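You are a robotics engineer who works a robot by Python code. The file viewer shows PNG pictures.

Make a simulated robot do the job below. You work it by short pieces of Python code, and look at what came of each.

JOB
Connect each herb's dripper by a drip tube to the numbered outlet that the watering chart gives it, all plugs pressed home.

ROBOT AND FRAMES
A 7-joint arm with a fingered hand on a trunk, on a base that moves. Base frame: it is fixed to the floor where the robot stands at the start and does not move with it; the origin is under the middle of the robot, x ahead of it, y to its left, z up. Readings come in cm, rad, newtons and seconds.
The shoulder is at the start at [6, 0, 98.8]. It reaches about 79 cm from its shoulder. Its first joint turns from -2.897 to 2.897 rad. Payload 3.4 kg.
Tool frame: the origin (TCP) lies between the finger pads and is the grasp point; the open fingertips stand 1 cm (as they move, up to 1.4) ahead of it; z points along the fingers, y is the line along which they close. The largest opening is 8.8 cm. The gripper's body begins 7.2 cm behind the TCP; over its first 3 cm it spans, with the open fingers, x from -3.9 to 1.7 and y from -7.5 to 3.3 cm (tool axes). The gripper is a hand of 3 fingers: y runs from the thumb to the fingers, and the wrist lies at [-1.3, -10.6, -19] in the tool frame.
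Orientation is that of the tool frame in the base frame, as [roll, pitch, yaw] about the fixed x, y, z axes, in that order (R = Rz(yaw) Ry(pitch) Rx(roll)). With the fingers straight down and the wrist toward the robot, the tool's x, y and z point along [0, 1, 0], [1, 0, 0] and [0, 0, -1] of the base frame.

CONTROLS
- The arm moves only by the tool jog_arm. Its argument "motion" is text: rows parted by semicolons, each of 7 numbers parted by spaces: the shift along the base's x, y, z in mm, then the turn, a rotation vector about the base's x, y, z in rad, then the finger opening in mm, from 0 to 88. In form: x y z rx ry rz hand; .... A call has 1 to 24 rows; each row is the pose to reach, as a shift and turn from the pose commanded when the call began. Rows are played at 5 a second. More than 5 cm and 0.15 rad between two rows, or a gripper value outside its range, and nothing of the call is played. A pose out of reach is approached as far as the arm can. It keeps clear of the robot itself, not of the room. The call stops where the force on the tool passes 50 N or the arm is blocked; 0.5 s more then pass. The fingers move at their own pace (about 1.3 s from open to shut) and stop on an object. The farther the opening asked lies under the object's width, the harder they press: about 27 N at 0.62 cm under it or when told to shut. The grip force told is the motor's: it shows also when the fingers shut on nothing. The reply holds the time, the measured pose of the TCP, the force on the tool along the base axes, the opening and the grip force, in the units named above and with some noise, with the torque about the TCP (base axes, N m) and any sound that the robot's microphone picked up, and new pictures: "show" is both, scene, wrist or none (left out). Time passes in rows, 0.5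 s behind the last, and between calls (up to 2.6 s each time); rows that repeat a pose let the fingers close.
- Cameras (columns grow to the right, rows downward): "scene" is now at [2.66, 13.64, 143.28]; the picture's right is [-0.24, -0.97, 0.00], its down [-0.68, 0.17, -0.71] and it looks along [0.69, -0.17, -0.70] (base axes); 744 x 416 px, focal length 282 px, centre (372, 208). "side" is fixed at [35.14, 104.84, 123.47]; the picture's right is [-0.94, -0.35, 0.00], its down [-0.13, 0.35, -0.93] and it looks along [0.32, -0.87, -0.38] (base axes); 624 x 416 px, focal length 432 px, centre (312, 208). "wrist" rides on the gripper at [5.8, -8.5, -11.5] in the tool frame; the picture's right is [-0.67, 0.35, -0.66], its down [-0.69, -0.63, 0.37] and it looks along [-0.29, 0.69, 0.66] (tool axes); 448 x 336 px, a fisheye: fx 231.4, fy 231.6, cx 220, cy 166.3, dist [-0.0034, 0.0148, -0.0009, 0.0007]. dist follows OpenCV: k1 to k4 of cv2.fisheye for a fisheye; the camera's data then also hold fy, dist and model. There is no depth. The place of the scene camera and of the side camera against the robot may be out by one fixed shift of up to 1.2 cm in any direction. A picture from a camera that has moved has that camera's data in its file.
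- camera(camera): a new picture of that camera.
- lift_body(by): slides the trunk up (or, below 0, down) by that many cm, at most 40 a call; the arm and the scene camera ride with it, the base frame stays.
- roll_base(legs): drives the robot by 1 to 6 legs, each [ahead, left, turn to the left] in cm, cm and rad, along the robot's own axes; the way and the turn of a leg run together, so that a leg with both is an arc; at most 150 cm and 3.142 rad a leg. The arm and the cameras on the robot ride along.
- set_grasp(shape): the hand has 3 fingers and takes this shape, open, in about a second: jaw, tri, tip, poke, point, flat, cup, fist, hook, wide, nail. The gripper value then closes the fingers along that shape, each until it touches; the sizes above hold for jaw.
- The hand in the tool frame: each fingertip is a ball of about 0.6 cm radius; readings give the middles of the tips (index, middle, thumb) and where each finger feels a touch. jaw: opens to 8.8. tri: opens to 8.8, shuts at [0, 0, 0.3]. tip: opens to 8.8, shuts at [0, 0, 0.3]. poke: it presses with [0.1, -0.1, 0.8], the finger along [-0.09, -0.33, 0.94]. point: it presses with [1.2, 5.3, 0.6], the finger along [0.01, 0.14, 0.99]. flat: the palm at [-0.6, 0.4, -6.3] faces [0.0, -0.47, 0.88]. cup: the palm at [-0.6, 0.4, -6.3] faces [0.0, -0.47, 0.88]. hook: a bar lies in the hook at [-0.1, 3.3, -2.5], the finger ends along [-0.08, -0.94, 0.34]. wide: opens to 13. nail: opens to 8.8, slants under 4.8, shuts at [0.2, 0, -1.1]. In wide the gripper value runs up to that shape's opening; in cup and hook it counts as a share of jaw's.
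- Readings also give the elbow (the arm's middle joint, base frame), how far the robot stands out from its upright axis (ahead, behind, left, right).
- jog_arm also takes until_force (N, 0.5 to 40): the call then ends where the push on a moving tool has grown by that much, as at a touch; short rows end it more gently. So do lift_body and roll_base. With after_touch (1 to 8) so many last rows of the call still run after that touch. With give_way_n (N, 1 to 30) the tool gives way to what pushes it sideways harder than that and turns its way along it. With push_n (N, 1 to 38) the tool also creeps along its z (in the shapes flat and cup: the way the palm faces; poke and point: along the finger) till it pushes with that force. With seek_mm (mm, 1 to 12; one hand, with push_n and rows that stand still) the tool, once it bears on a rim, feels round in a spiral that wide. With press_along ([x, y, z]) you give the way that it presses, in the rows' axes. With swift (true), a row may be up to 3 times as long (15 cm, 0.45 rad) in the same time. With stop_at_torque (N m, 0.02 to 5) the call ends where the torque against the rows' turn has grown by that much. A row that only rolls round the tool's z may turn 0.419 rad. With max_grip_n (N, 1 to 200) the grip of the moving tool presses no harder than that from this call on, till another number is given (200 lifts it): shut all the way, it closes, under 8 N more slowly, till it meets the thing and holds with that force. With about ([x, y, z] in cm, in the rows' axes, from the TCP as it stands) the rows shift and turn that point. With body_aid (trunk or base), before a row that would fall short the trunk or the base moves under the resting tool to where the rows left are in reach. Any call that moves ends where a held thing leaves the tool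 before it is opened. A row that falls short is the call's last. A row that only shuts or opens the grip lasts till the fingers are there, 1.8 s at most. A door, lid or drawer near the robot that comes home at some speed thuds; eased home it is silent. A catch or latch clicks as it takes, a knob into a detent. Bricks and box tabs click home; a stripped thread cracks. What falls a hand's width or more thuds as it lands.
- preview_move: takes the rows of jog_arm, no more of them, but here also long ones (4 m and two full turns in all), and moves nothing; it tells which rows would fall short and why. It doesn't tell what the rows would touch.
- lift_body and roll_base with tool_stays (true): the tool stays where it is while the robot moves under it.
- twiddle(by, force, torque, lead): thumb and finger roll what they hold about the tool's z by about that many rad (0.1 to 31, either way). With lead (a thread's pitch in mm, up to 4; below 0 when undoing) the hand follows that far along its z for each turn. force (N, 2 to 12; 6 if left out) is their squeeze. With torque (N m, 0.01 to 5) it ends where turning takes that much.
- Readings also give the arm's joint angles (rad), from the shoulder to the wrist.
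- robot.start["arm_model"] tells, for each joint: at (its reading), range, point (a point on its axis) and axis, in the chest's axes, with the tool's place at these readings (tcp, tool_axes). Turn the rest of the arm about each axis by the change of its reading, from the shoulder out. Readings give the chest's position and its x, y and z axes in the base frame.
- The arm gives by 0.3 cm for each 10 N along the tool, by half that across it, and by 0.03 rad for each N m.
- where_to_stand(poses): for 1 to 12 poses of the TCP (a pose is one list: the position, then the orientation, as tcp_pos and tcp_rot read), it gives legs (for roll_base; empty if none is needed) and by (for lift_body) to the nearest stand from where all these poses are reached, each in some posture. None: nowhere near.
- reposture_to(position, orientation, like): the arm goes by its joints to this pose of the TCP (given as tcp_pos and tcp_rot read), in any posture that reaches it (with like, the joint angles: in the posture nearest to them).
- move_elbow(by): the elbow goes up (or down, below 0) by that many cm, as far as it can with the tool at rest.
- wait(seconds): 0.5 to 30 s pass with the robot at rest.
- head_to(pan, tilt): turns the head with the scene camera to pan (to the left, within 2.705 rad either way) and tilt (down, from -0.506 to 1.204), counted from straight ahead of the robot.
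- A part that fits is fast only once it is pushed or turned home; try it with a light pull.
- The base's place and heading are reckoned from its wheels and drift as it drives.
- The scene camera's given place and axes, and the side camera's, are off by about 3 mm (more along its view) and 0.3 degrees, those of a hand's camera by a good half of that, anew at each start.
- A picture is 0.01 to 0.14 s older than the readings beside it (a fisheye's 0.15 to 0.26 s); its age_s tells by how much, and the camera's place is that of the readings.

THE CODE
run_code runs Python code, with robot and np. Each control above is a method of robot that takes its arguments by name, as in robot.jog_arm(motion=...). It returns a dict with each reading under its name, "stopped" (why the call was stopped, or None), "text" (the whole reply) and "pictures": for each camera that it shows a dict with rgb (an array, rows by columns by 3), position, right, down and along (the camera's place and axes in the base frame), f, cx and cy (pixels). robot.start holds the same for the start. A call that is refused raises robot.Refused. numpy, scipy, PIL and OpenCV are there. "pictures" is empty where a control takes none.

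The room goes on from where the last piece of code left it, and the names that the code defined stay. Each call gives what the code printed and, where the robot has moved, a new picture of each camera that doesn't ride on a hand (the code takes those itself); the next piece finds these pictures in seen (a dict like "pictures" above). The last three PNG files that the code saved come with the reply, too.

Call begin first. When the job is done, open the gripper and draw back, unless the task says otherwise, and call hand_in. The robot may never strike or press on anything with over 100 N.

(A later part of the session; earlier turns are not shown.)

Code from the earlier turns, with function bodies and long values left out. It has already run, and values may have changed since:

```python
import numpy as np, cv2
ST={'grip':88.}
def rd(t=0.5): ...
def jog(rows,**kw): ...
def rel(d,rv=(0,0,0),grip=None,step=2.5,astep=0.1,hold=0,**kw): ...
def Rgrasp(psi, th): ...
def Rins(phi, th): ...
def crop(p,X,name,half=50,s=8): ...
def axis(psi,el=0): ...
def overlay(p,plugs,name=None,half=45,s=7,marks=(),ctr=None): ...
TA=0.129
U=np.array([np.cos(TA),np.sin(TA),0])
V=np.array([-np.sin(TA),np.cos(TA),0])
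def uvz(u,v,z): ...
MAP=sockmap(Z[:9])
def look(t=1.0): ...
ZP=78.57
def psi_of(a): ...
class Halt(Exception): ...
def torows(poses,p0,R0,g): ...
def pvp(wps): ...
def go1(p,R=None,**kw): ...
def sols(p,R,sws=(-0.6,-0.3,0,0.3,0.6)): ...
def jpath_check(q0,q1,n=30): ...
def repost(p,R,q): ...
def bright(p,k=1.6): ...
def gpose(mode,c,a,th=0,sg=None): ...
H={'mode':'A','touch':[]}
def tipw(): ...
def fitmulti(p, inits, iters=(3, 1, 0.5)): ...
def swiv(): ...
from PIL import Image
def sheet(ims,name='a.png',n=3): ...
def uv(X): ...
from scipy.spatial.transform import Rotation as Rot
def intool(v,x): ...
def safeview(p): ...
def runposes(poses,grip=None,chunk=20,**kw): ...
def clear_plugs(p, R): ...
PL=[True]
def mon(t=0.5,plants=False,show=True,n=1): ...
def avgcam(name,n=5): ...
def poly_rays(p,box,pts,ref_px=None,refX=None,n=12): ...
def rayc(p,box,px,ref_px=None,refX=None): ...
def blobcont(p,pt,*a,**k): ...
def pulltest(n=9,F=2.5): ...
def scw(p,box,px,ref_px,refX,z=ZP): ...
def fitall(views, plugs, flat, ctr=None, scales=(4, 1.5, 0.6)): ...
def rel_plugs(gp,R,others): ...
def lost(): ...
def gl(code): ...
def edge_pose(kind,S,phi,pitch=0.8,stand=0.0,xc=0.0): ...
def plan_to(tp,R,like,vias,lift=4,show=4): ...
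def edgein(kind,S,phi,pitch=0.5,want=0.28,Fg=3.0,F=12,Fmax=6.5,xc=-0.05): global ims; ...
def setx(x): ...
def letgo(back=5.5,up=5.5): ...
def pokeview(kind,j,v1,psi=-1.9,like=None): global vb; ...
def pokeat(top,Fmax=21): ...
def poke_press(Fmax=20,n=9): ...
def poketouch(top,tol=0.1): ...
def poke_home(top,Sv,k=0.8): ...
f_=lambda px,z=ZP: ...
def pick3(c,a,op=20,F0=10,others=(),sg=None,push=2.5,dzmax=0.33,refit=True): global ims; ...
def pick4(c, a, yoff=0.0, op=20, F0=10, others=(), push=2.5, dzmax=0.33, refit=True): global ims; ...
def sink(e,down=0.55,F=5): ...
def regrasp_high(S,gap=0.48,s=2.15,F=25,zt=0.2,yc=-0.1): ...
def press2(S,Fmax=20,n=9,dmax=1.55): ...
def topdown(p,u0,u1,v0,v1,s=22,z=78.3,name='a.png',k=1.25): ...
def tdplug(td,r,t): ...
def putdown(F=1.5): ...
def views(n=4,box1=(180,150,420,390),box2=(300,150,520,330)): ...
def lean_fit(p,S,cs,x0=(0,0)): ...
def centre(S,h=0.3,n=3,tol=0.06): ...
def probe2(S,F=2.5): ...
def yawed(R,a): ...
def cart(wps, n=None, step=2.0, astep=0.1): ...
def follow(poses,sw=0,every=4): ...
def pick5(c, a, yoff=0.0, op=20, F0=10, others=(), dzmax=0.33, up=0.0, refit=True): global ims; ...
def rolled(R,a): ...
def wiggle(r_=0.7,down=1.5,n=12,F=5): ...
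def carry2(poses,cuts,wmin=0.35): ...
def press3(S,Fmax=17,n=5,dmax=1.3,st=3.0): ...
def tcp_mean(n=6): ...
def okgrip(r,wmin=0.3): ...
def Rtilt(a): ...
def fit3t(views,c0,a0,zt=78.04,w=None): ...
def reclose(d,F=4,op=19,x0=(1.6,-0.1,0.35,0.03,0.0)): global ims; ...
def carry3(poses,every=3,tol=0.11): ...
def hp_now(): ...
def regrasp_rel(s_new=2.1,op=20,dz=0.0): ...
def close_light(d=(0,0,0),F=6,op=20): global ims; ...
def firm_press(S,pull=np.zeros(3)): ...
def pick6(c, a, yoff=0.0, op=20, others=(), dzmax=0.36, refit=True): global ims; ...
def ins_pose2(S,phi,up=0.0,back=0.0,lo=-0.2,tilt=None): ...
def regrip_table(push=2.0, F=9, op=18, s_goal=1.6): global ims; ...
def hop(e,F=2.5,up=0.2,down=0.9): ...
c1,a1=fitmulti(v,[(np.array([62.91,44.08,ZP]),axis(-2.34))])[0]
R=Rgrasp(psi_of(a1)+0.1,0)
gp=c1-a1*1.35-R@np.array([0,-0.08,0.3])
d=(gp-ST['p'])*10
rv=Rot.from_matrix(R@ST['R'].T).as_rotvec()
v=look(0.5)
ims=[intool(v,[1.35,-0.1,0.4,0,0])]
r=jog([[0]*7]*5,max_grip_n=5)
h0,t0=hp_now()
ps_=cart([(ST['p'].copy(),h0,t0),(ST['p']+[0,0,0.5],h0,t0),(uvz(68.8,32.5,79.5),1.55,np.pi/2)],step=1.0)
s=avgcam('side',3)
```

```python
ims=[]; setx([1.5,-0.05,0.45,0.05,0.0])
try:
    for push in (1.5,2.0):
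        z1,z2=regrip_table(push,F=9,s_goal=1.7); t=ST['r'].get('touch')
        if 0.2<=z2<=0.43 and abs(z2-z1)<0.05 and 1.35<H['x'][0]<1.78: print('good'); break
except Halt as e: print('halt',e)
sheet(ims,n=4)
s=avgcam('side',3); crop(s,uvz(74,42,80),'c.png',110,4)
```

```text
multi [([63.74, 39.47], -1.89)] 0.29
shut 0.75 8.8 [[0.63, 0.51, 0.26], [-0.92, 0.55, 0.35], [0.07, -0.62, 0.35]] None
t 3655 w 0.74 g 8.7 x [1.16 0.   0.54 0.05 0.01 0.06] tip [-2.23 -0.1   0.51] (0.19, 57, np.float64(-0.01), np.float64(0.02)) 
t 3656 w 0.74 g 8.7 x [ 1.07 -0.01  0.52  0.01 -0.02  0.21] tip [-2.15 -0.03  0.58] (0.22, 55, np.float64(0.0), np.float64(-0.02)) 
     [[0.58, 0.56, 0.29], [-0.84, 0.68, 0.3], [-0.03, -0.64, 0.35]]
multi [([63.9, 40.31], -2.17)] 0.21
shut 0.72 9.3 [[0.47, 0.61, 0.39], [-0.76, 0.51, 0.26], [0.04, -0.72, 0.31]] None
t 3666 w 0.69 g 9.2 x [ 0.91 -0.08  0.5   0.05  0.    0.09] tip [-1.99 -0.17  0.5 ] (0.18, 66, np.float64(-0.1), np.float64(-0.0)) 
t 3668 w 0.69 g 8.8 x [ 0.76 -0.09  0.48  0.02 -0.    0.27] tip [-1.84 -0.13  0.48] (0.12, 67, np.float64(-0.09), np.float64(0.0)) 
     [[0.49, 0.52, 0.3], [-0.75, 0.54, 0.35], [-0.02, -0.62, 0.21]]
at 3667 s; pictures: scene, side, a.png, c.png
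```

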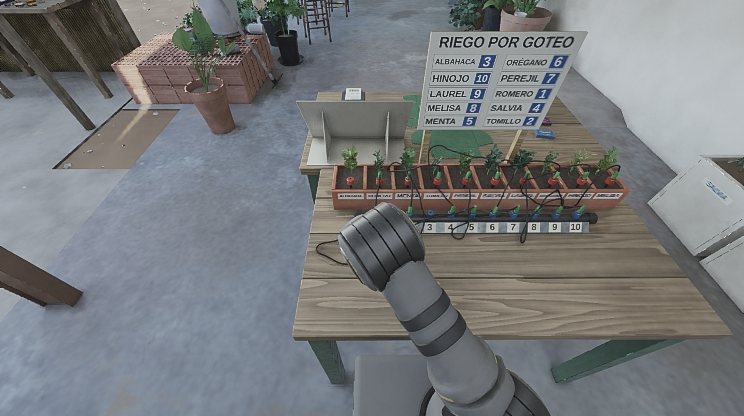

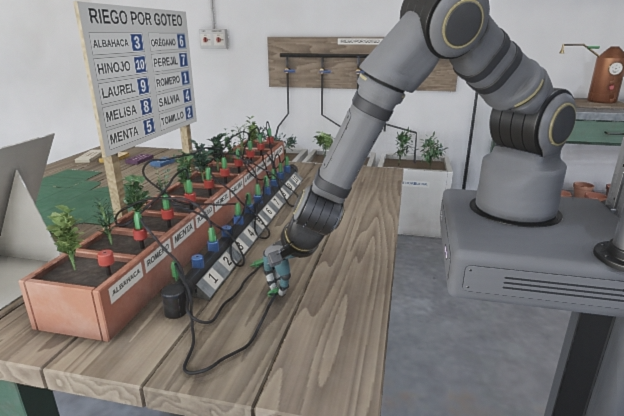

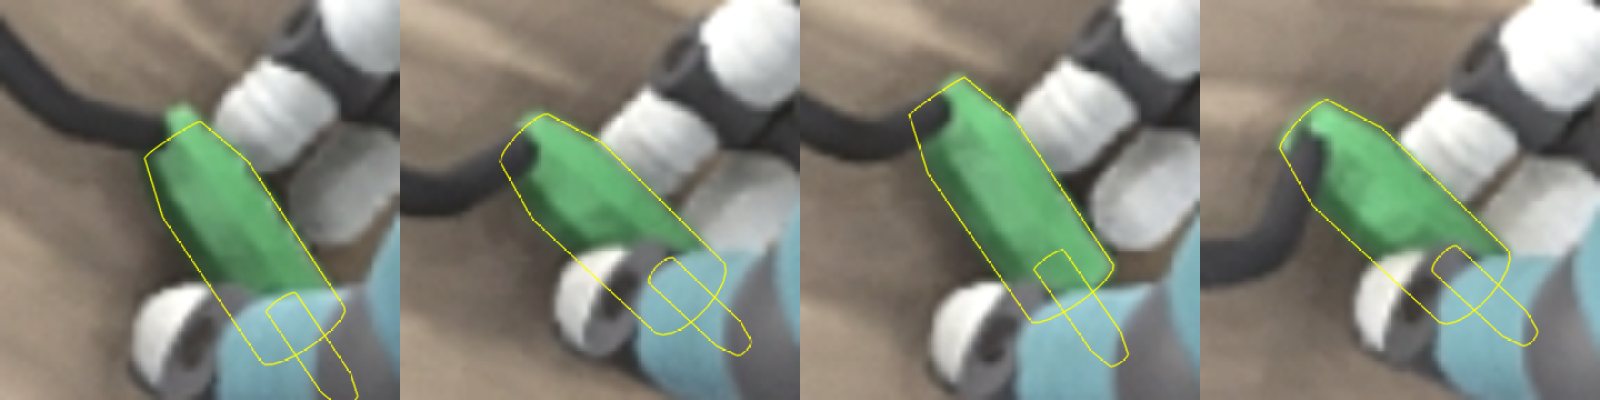

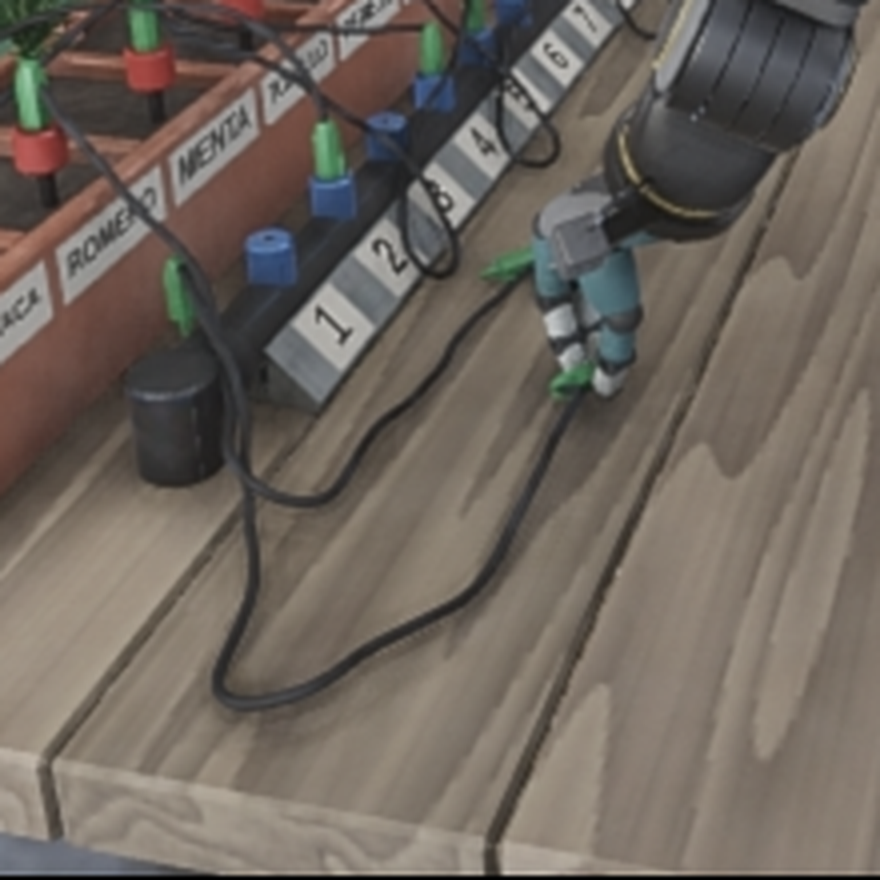

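```python
h0,t0=hp_now(); print(uv(ST['p']),h0)
ps_=cart([(ST['p'].copy(),h0,t0),(uvz(72.6,32.0,79.5),2.35,np.pi/2)],step=1.0); follow(ps_,every=4); runposes(ps_); v=look(0.5); ims=[overlay(bright(v,1.3),[],half=60,s=5,ctr=ST['p'])]; print(ST['q'],swiv(),ST['r']['width'])
jog([[0,0,-0.7*(i+1),0,0,0,0] for i in range(12)],until_force=1.2); jog([[0,0,1,0,0,0,40]]*4); v=look(1.0); ims.append(overlay(bright(v,1.3),[],half=60,s=5,ctr=ST['p']))
rel([0,0,4.5],step=1.0); rel([0,0,0],grip=22); v2=look(0.8); ims.append(overlay(bright(v2,1.3),[],half=60,s=5,ctr=ST['p']-[0,0,4.5]))
sheet(ims,n=3); td=topdown(v2,64,82,22,44,s=40,name='b.png'); s=avgcam('side',3); crop(s,uvz(72,35,80),'c.png',50,9)
```

```text
[69.5  33.09 79.74] 0.9694503428409558
0 [69.72 33.01 79.73] [-0.47  0.8  -0.    1.99  1.6  -0.56 -0.61] m 0.58 jump 0.39 wd 37.1
4 [70.6  32.7  79.66] [-0.36  0.77 -0.    2.08  0.94 -0.43 -0.41] m 0.49 jump 0.18 wd 35.1
8 [71.49 32.39 79.59] [-0.22  0.77 -0.    2.08  0.09 -0.35 -0.04] m 0.49 jump 0.23 wd 35.1
12 [72.38 32.08 79.52] [-0.09  0.81  0.    1.99 -0.88 -0.37  0.46] m 0.58 jump 0.24 wd 37.2
13 [72.6 32.  79.5] [-0.06  0.82  0.    1.95 -1.1  -0.39  0.57] m 0.62 jump 0.22 wd 38.0
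[ 0.37  0.9   0.47  1.94 -0.67 -0.15 -0.12] 0.3800059415489361 0.69
at 3680 s; pictures: scene, side, a.png, b.png, c.png
```

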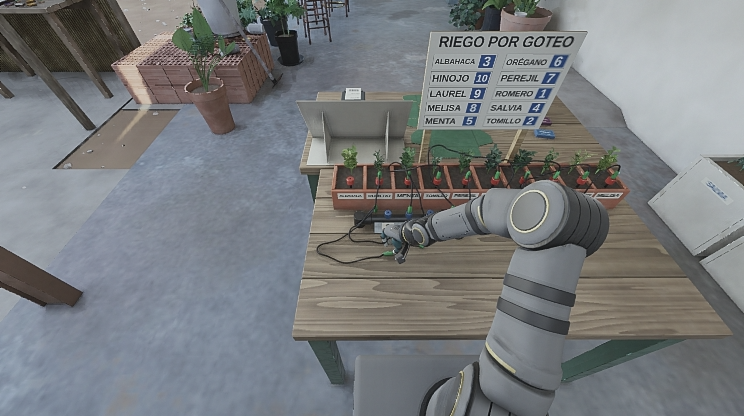

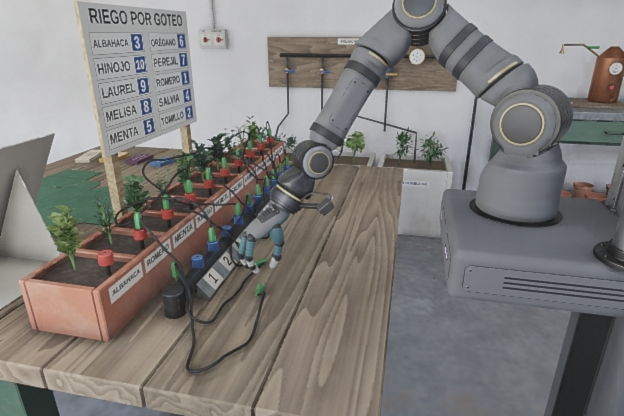

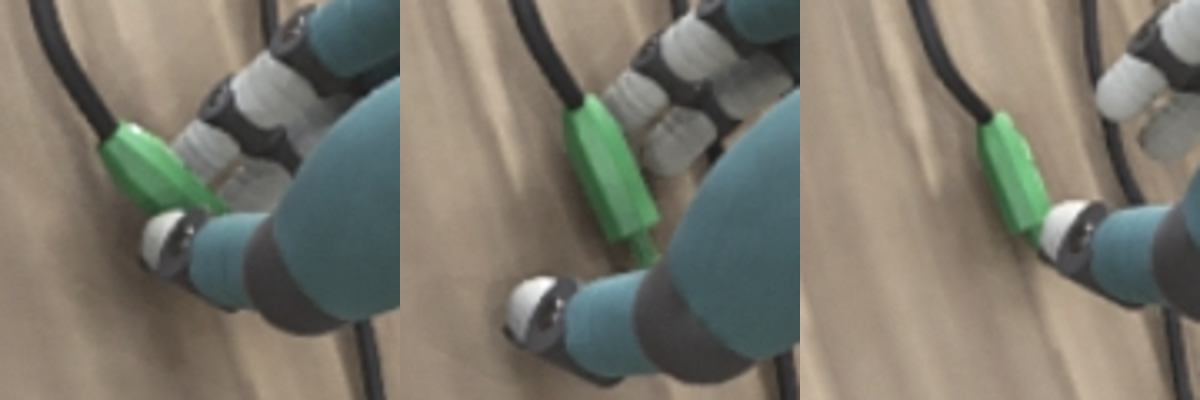

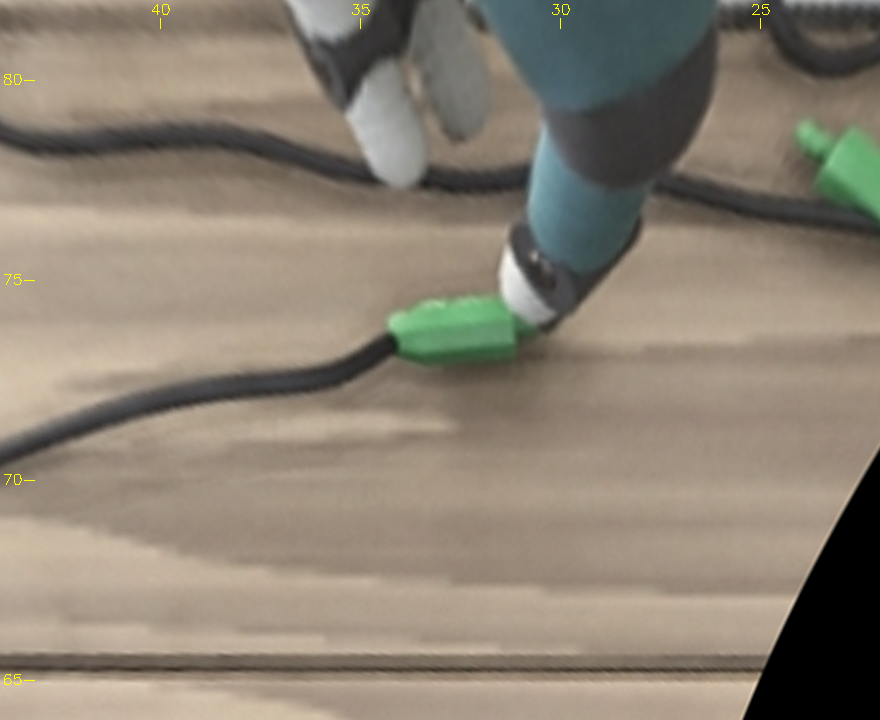

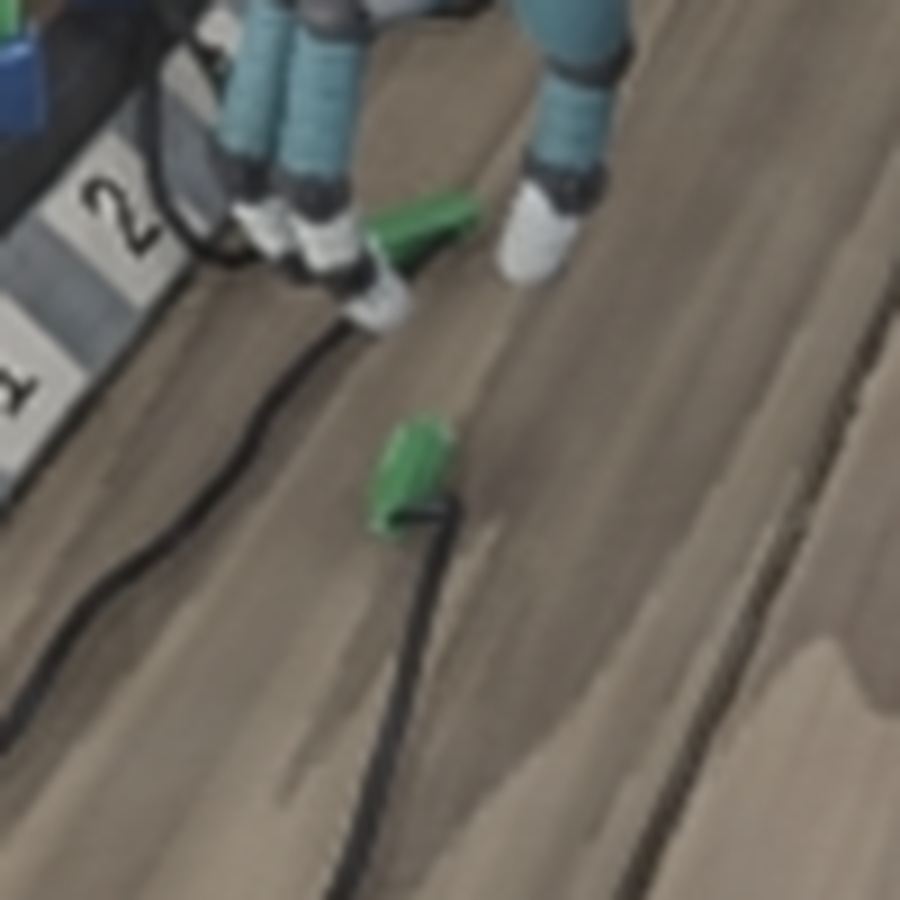

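```python
c,a=tdplug(td,(392,338),(552,322)); c,a=fitmulti(v2,[(c,a)])[0]; print(uv(c),psi_of(a)-TA)
gp,R=gpose('A',c,a)
for z in (0,5,12): print(z,[(s_[0],s_[1]) for s_ in sols(gp+[0,0,z],R,(-0.35,0,0.35)) if s_[0][5]<0])
print(ST['q'],swiv())
```

```text
multi [([69.22, 40.05], -1.37)] 0.15
[73.65 31.16 78.57] -1.4931834174138616
0 [(array([-0.65,  0.89, -0.43,  1.98, -0.32, -0.31,  0.72]), -0.35), (array([-0.24,  0.83, -0.  ,  1.98,  0.32, -0.31, -0.17]), 0), (array([ 0.16,  0.89,  0.43,  1.98,  0.69, -0.45, -0.81]), 0.35)]
5 [(array([-0.72,  0.74, -0.52,  2.04, -0.59, -0.24,  0.97]), -0.35), (array([-0.24,  0.65, -0.  ,  2.04,  0.46, -0.22, -0.33]), 0), (array([ 0.24,  0.74,  0.52,  2.04,  0.92, -0.4 , -1.03]), 0.35)]
12 [(array([-0.89,  0.55, -0.71,  2.08, -1.45, -0.18,  1.79]), -0.35), (array([-0.24,  0.43, -0.  ,  2.08,  1.44, -0.1 , -1.31]), 0), (array([ 0.4 ,  0.55,  0.71,  2.08,  1.4 , -0.37, -1.49]), 0.35)]
[ 0.48  0.8   0.59  2.   -0.69 -0.05 -0.1 ] 0.42303558766873384
at 3680 s; pictures: none, as the robot has not moved
```

```python
rel([0,0,6]-U*3); hp=gp+[0,0,10]-U*4
S_=[s_ for s_ in sols(hp,R,(0.3,)) if s_[0][5]<0]; q=S_[0][0]; print(q,ST['q'],jpath_check(ST['q'],q))
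assert jpath_check(ST['q'],q)[0]>85
repost(hp,R,q); go1(gp+[0,0,3.5],R,grip=20); v=look(0.6); print(ST['q'],swiv())
c,a=fitmulti(v,[(c,a)])[0]
ims=[]
try:
    c,a=pick5(c,a,0.0,20,F0=9)
except Halt as e: print('halt',e)
print(ST['r'].get('touch'),ST['q'],swiv()); sheet(ims,n=4)
```

```text
[ 0.36  0.5   0.66  2.24  1.08 -0.38 -1.11] [ 0.73  0.61  0.86  2.16 -0.67  0.05 -0.08] (np.float64(87.9), np.float64(76.3))
joint path: lowest z, farthest u (np.float64(87.9), np.float64(76.3))
[ 0.32  0.83  0.6   2.02  0.89 -0.47 -1.07] 0.4472061540883659
multi [([69.24, 40.2], -1.36)] 0.13
multi [([69.16, 40.03], -1.35)] 0.21
down dz 0.01 tool [-1.6  -0.06  0.31] [-0.05, -0.25, 1.1] [None, None, [0.3, -1.97, 0.99]] [None, None, [0.3, -1.88, 1.03]]
shut 0.84 9.1 [[0.49, 0.49, 0.52], [-0.93, 0.49, 0.3], [-0.04, -0.83, 0.32]] None dz 0.09
t 3695 w 0.90 g 8.8 x [ 1.67 -0.14  0.43 -0.05  0.05  0.27] tip [-2.74 -0.02  0.29] (0.19, 54, np.float64(-0.14), np.float64(-0.13)) 
t 3697 w 0.90 g 8.7 x [ 1.65 -0.09  0.47 -0.04  0.01  0.33] tip [-2.73  0.03  0.44] (0.19, 55, np.float64(-0.09), np.float64(-0.12)) 
t 3698 w 0.90 g 8.8 x [ 1.65 -0.1   0.46 -0.04  0.01  0.27] tip [-2.72  0.01  0.45] (0.18, 57, np.float64(-0.1), np.float64(-0.09)) 
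[[0.65, 0.54, 0.25], [-1.09, 0.56, 0.16], [0.16, -0.8, 0.2]] [ 0.31  0.9   0.59  2.    0.79 -0.51 -1.02] 0.4789246740172313
at 3698 s; pictures: scene, side, a.png
```

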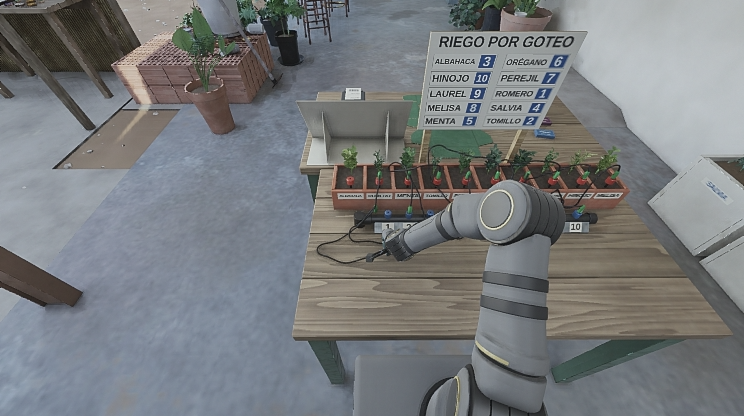

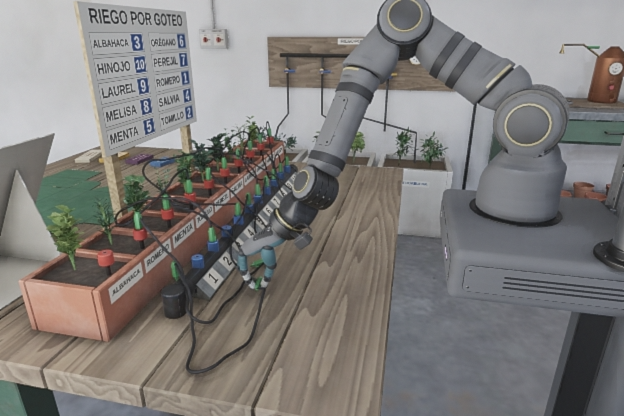

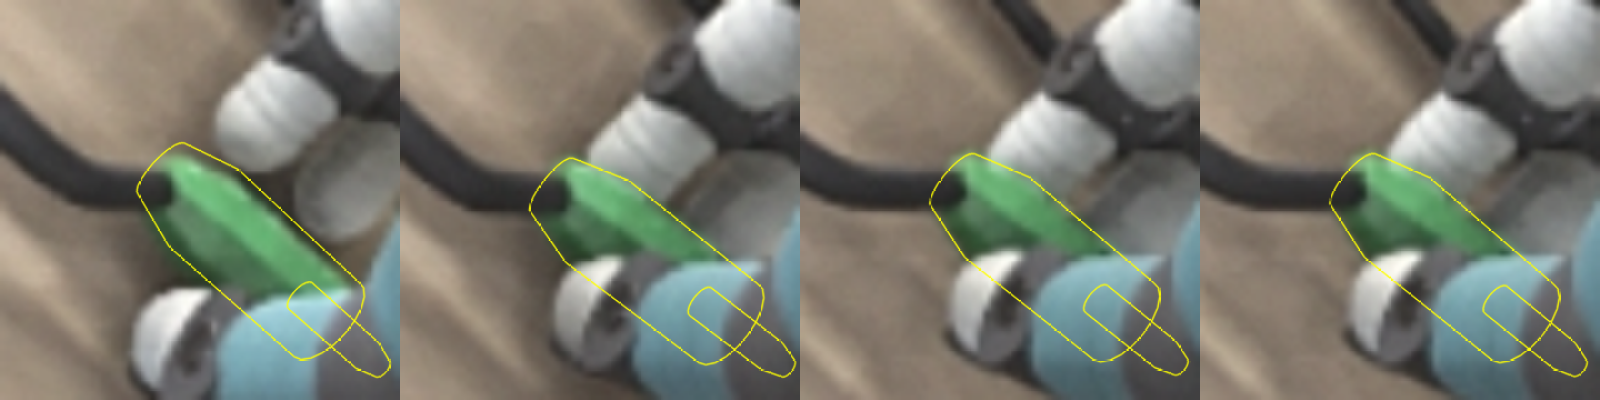

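```python
def dash(S,phi,mid,up=1.2,tilt=0.08):
    h0,t0=hp_now(); pe,Re,the=ins_pose2(S,phi,up,tilt=tilt)
    wps=[(ST['p'].copy(),h0,t0)]+mid+[(pe-axis(TA+phi)*2.5+[0,0,1.0],TA+phi,the),(pe,TA+phi,the)]
    poses=cart(wps,step=3.3,astep=0.135); return wps,poses
def land(S,xk):
    global ims
    mon(0.5); lost(); p=ST['w']; x=H['x']; t=ST['r'].get('touch'); print(t,uv(tipw()-S)); ims.append(intool(p,xk))
    if abs(x[0]-xk[0])>0.25 or not -0.15<x[2]-xk[2]<0.25 or abs(x[4])>0.35 or not okgrip(ST['r']): return None
    e=(S-tipw())*10; h=-e[2]
    if np.hypot(*e[:2])>8: return None
    r=jog([[e[0]*0.6,e[1]*0.6,-max(0,h-3)*0.4,0,0,0,0],[e[0],e[1],-max(0,h-3)*0.8,0,0,0,0],[e[0],e[1],-max(0,h-3),0,0,0,0]]+[[e[0],e[1],-max(0,h-3)-0.9*(i+1),0,0,0,0] for i in range(12)],until_force=2.5); p=look(0.5)
    print('landed',r['stopped'] is not None,ST['r']['mean force'],ST['r']['width'],ST['r'].get('touch'),uv(tipw()-S)); ims.append(intool(p,H['x'][:5])); return (S-tipw())[2]
S=MAP['r'][0]+0.05*U-0.05*V; H['snap']=False
wps,poses=dash(S,0.5,[(uvz(74,35,85.5),1.15,1.0),(uvz(77,38,90.5),0.68,0.45),(uvz(84,41,94.5),TA+0.5,0.05)])
print(len(poses)); t_=pvp([(p_,Rins(h_,t_)) for p_,h_,t_ in wps[1:]]); print(t_); assert 'every row' in t_ and len(poses)<=24
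ims=[]; mon(0.5); xk=H['x'][:5].copy(); assert xk[2]<0.52
r=jog(torows(poses,ST['p'],ST['R'],0)); print(r['stopped'],r['width'],r.get('touch'),r['time_s'])
PL[0]=True; dpt=land(S,xk); print('depth',dpt)
s=avgcam('side',3); crop(s,S+[0,0,1.5],'c.png',24,20); sheet(ims,n=4)
```

```text
20
every row is in reach
t 3698 w 0.90 g 9.2 x [ 1.67 -0.09  0.46 -0.04 -0.    0.28] tip [-2.74  0.02  0.47] (0.17, 56, np.float64(-0.09), np.float64(-0.09)) 
None 0.88 [[0.61, 0.55, 0.29], [-1.03, 0.56, 0.29], [0.0, -0.69, 0.21]] 3702.8
t 3703 w 0.88 g 9.4 x [ 1.66 -0.09  0.5  -0.04  0.04  0.21] tip [-2.73  0.02  0.41] (0.23, 58, np.float64(-0.09), np.float64(-0.08)) 
[[0.62, 0.56, 0.22], [-0.92, 0.64, 0.33], [0.03, -0.76, 0.18]] [-0.08 -0.09  1.1 ]
landed True [-1.06, 1.11, 0.14] 0.87 [[0.54, 0.52, 0.36], [-1.01, 0.52, 0.22], [-0.03, -0.7, 0.11]] [ 0.07 -0.02 -0.33]
depth 0.33332504773200355
at 3707 s; pictures: scene, side, c.png, a.png
```

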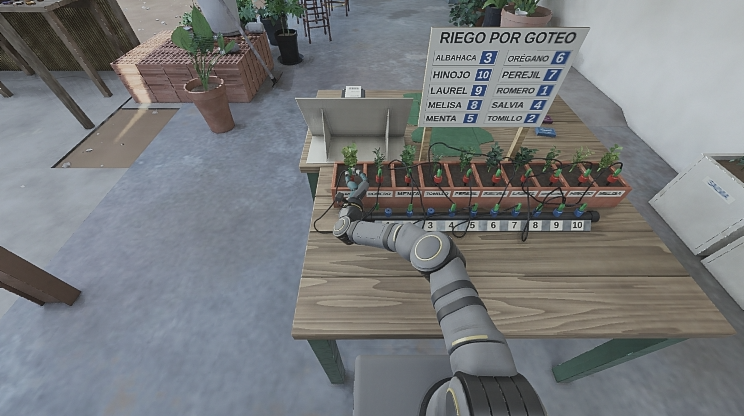

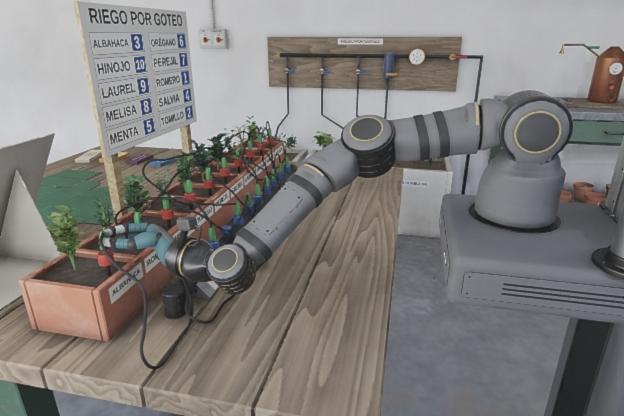

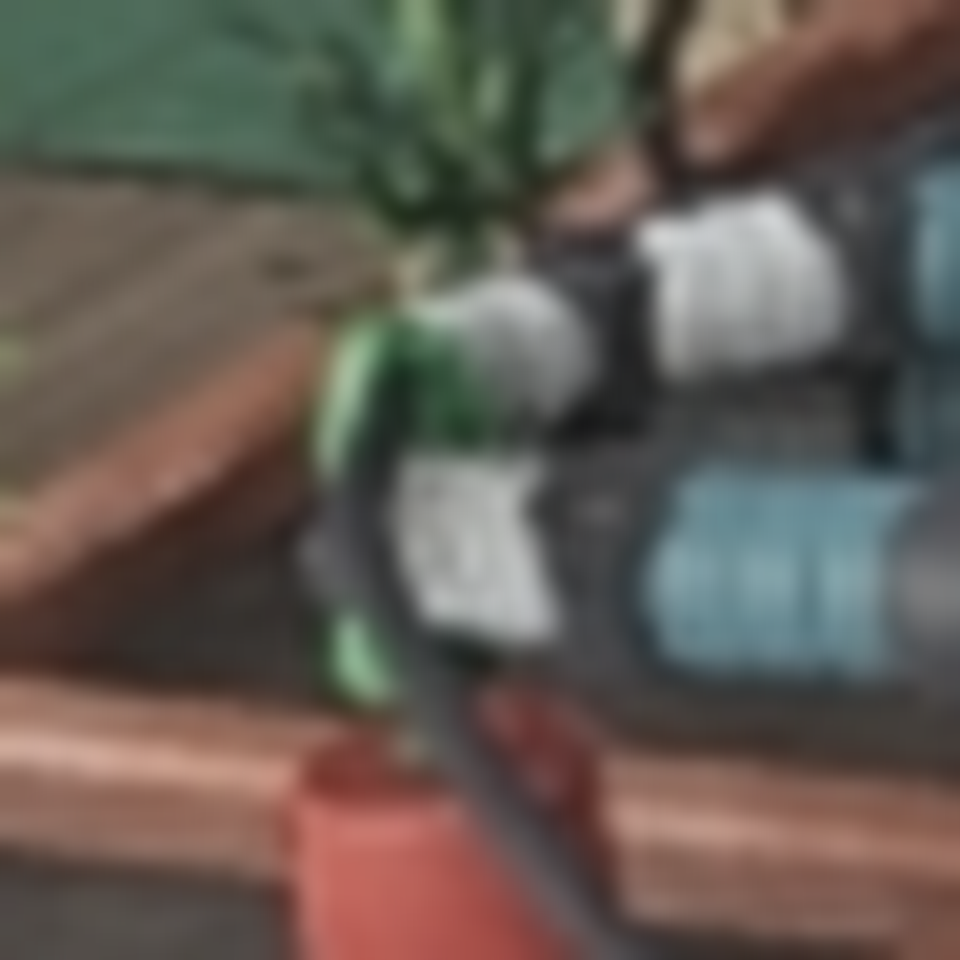

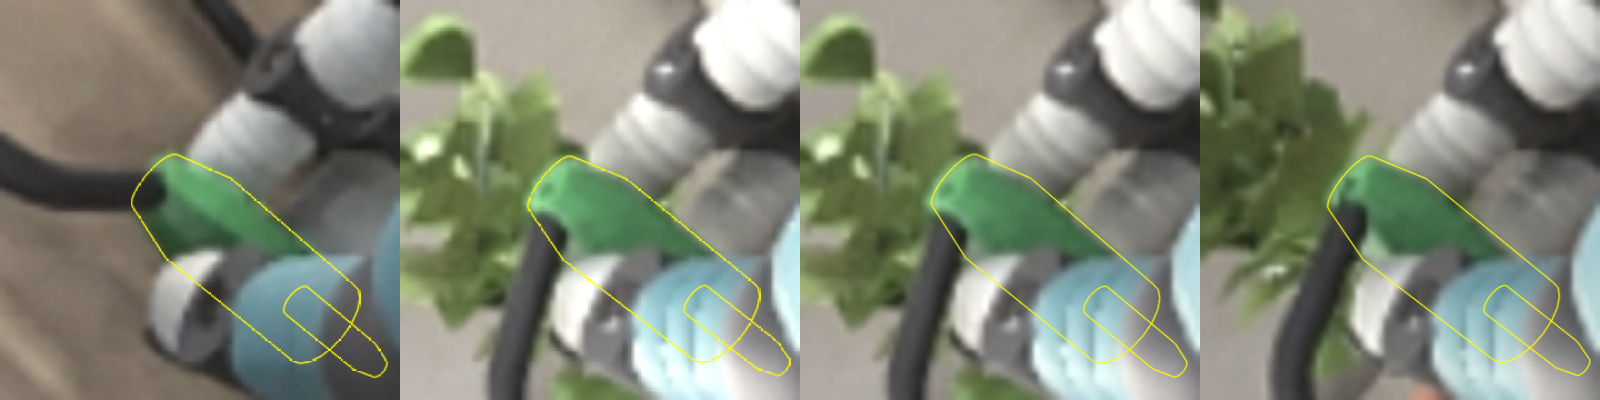

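```python
ims=[]
p=sink(np.array([-0.09,0.1,0]),0.7,5.5); print(ST['r'].get('touch'),uv(tipw()-S)); ims.append(intool(p,H['x'][:5]))
if ST['r']['mean force'][2]<4.5: p=wiggle(0.5,2.5,12,4.5); ims.append(intool(p,H['x'][:5]))
s=avgcam('side',4); crop(s,S+[0,0,1.5],'c.png',24,20); sheet(ims)
```

```text
sink True [0.47, 0.09, 2.66] [0.03, -0.01, 0.0] 0.87 depth 0.59
[[0.56, 0.53, 0.34], [-1.03, 0.56, 0.32], [-0.01, -0.73, 0.23]] [ 0.01  0.13 -0.59]
wiggle False [0.73, 0.03, 5.65] 0.87 depth 0.60 [-0.03  0.11 -0.6 ] [[0.6, 0.53, 0.34], [-0.99, 0.57, 0.26], [0.08, -0.67, 0.18]]
at 3713 s; pictures: scene, side, c.png, a.png
```

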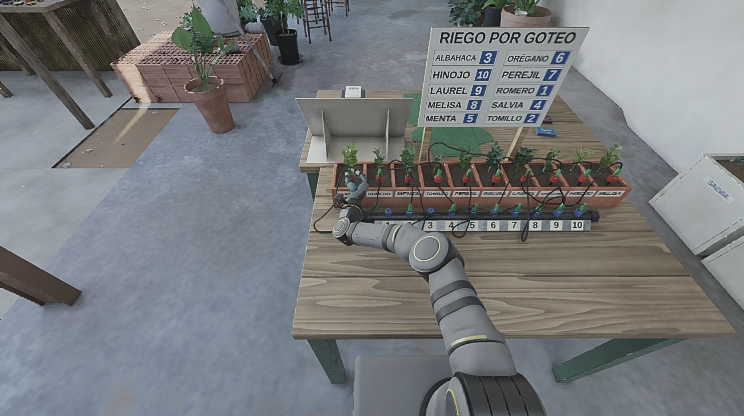

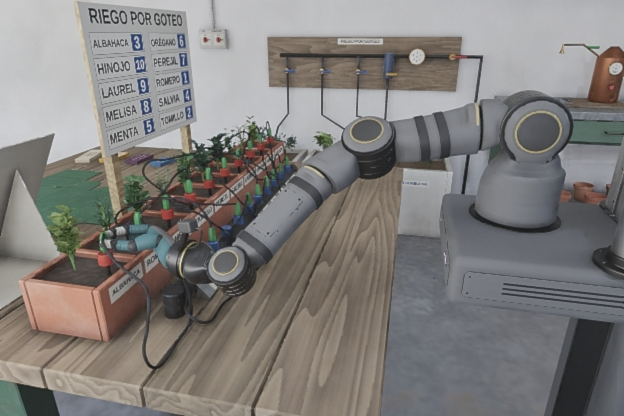

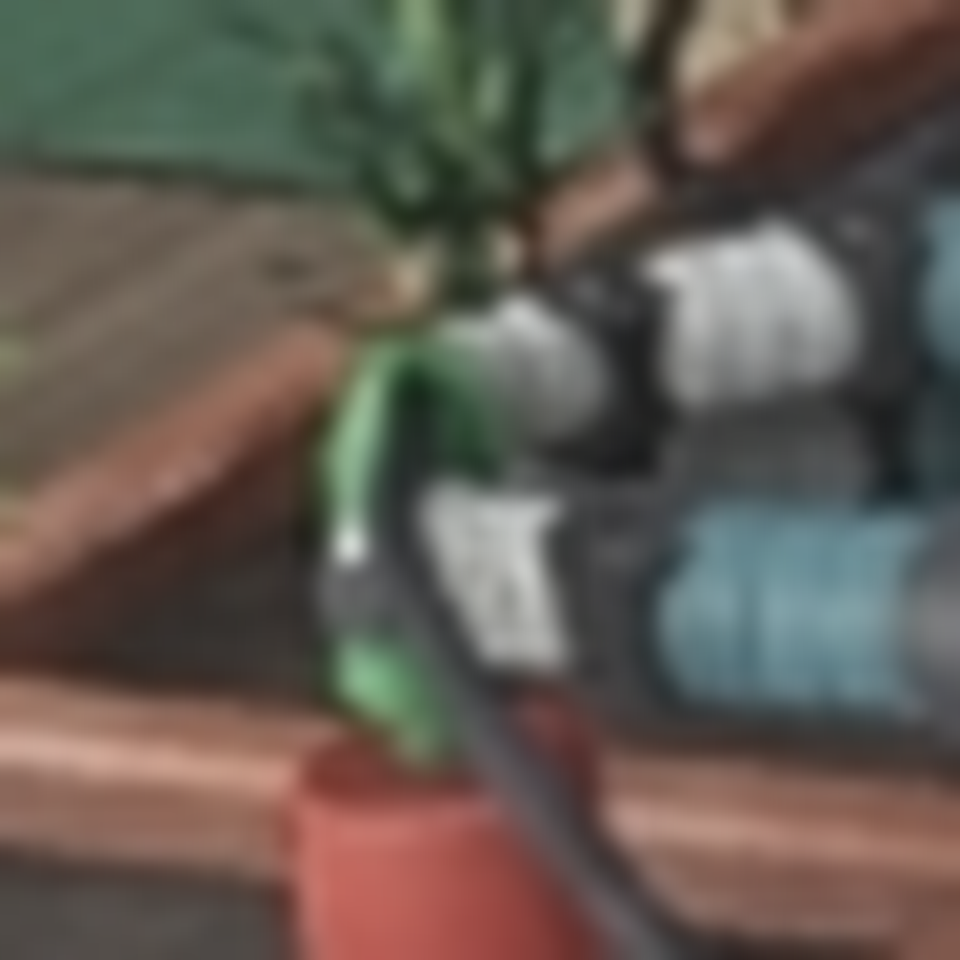

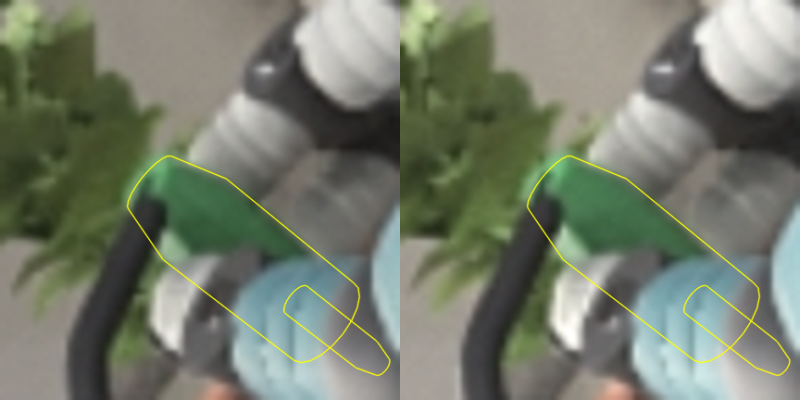

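```python
ims=[]
r=jog([[0]*7]*3,max_grip_n=16); rr=rd(0.5); print(rr['width'],rr['grip_force'],rr.get('touch'),rr['mean force'])
p=look(0.5); ims.append(intool(p,H['x'][:5]))
if okgrip(ST['r'],0.3) and max(x[2] for x in ST['r']['touch'])<0.48:
    ok=press3(S,Fmax=15,n=4,dmax=1.3,st=2.5); print('snap',ok)
p=look(0.5); ims.append(intool(p,H['x'][:5]))
s=avgcam('side',4); crop(s,S+[0,0,1.5],'c.png',24,20); sheet(ims)
```

```text
0.69 15.5 [[0.43, 0.42, 0.27], [-0.87, 0.66, 0.17], [0.18, -0.57, 0.22]] [0.54, -0.55, 5.95]
  press [ 0.42 -0.8   8.7 ] depth 0.63 0.7 [[0.38, 0.53, 0.18], [-0.88, 0.56, 0.33], [0.16, -0.54, 0.21]]
  press [-0.2  -0.83 11.59] depth 0.64 0.7 [[0.35, 0.51, 0.37], [-0.84, 0.61, 0.35], [0.1, -0.59, 0.18]]
  press [ 0.08 -0.56 14.72] depth 0.68 0.7 [[0.38, 0.52, 0.32], [-0.86, 0.54, 0.3], [0.13, -0.6, 0.13]]
  press [ 0.7  -1.49 14.77] depth 1.06 0.73 [[0.36, 0.44, 0.31], [-0.95, 0.56, 0.31], [0.05, -0.59, 0.19]]
snap False
at 3721 s; pictures: scene, side, c.png, a.png
```

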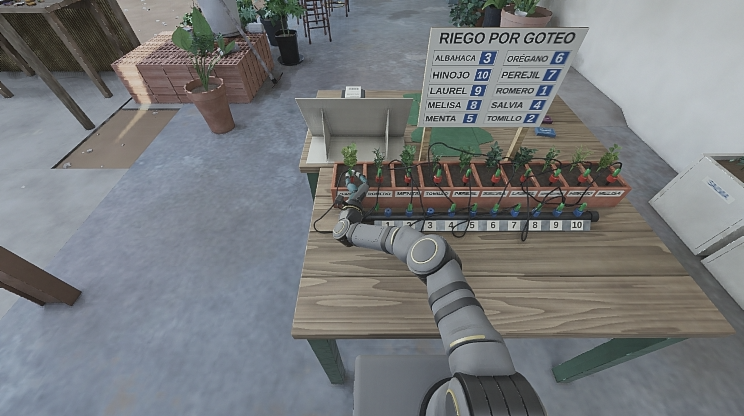

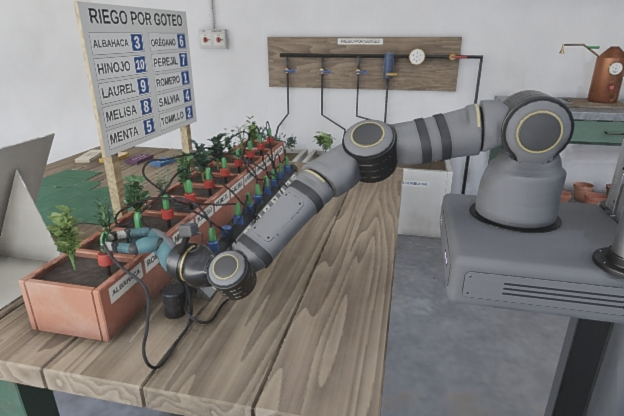

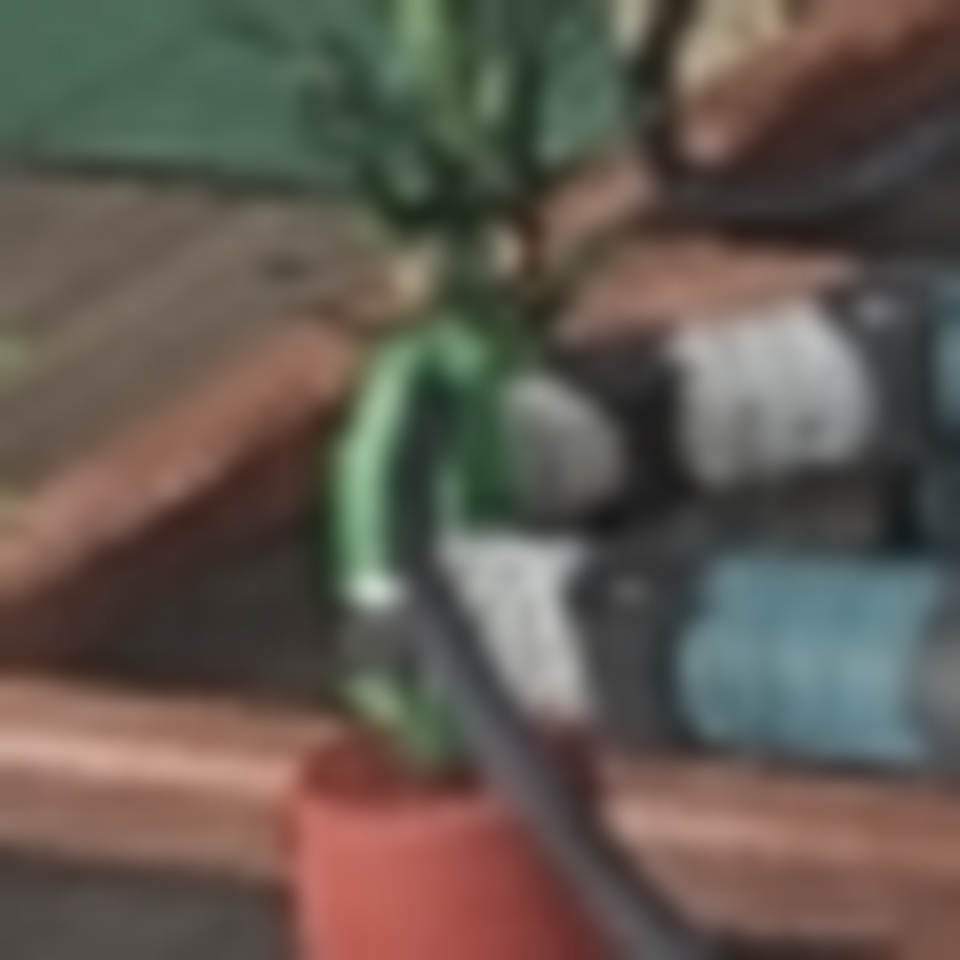

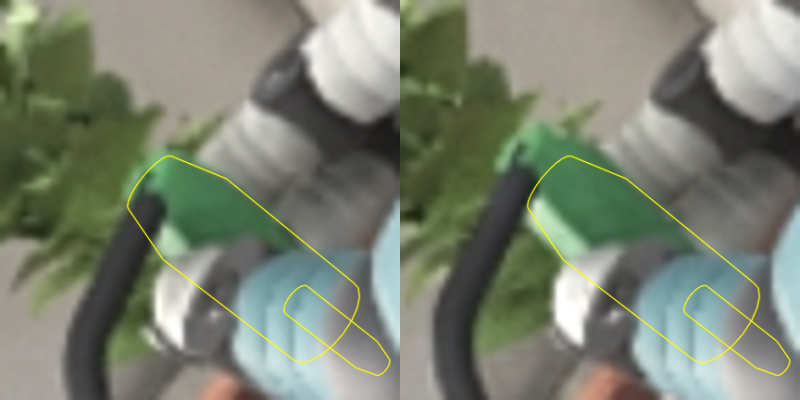

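```python
ims=[]; hd=axis(TA+0.5)
r=jog([[0,0,3,0,0,0,0],[0,0,6.5,0,0,0,0],[0,0,6.5,0,0,0,0]]); rr=rd(0.5); print(rr['mean force'],rr['width'],rr.get('touch'))
setx([1.12,-0.09,0.5,-0.02,0.04])
r=jog([[hd[0]*1.2,hd[1]*1.2,0,0,0,0,0],[hd[0]*2.5,hd[1]*2.5,0,0,0,0,0]]); mon(0.5,n=2); print(ST['r']['mean force'],ST['r'].get('touch'),uv(tipw()-S),'axis',uv(ST['R']@H['a']))
s=avgcam('side',4); crop(s,S+[0,0,1.5],'c.png',24,20); sheet(ims)
```

```text
[0.7, 0.12, 5.06] 0.69 [[0.35, 0.46, 0.34], [-0.98, 0.54, 0.29], [-0.17, -0.74, 0.2]]
t 3724 w 0.69 g 16.0 x [ 1.37 -0.12  0.6  -0.06  0.1   0.18] tip [-2.43  0.04  0.35] (0.23, 57, np.float64(-0.09), np.float64(-0.1)) 
[-1.89, -2.03, 6.05] [[0.4, 0.43, 0.35], [-1.13, 0.62, 0.19], [-0.18, -0.64, 0.27]] [ 0.08  0.18 -0.6 ] axis [ 0.02 -0.07 -1.  ]
at 3724 s; pictures: scene, side, c.png, a.png
```

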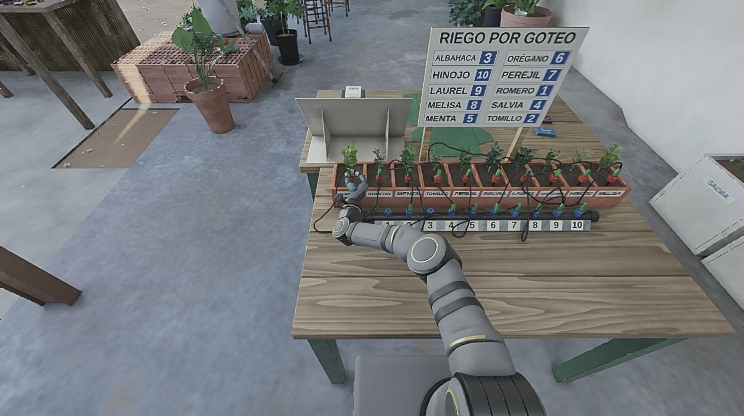

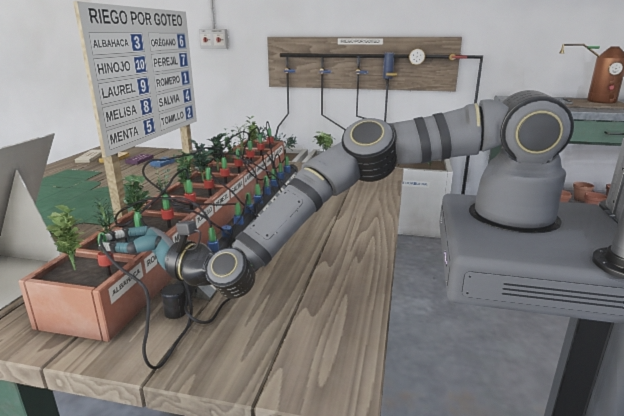

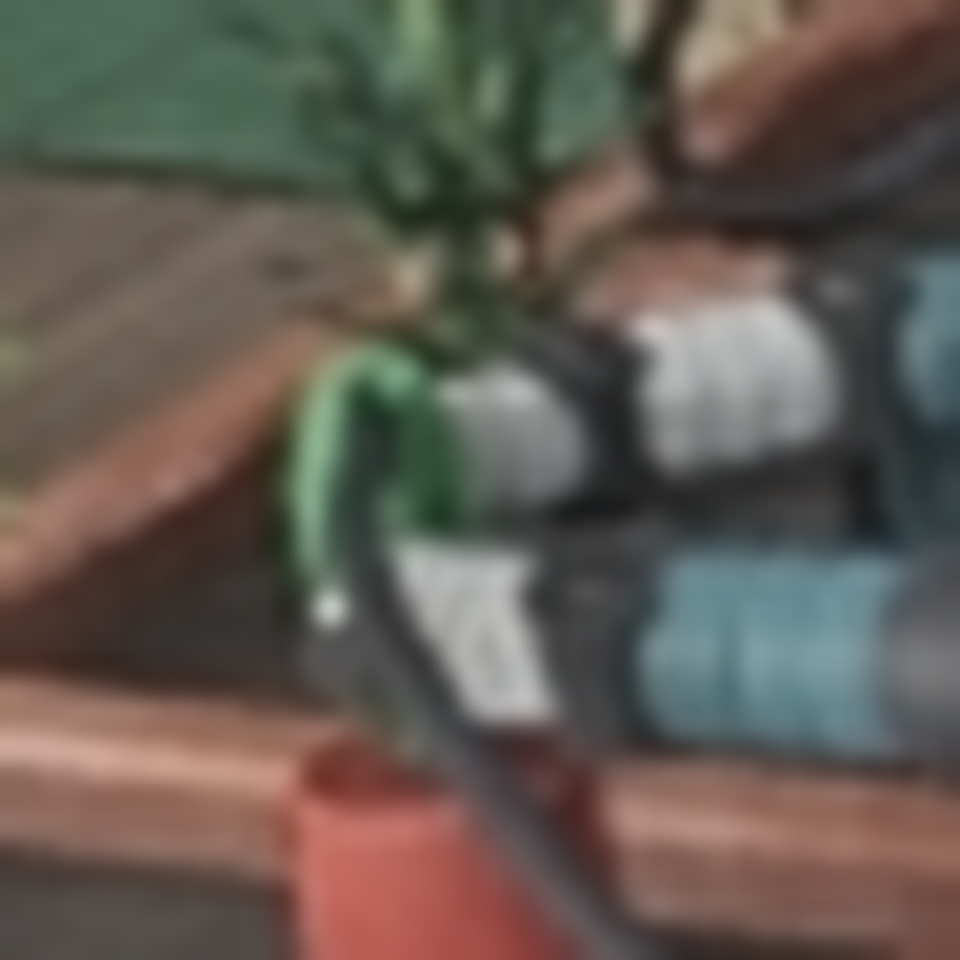

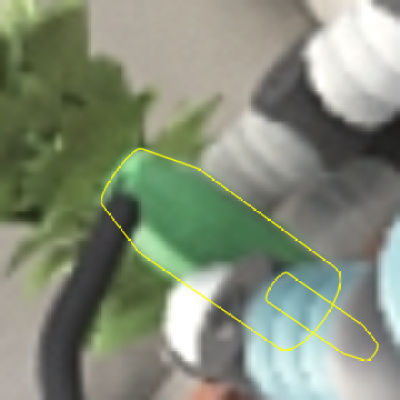

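```python
r=jog([[-hd[0]*1.2,-hd[1]*1.2,0,0,0,0,0]]*2); rr=rd(0.5); print(rr['mean force'])
setx([1.37,-0.1,0.55,-0.03,0.08])
p=regrasp_rel(2.05,op=16,dz=0.22)
ims=[intool(p,[2.05,-0.1,0.31,0.0,0.08]),overlay(bright(p,1.3),[],half=70,s=4,ctr=MAP['r'][0]+[0,0,2],marks=[MAP['r'][0]])]
s=avgcam('side',4); crop(s,S+[0,0,1.5],'c.png',24,20); sheet(ims)
```

```text
[-1.07, -1.3, 5.45]
unloaded [-0.79, -0.96, 1.31]
None
at 3730 s; pictures: scene, side, c.png, a.png
```

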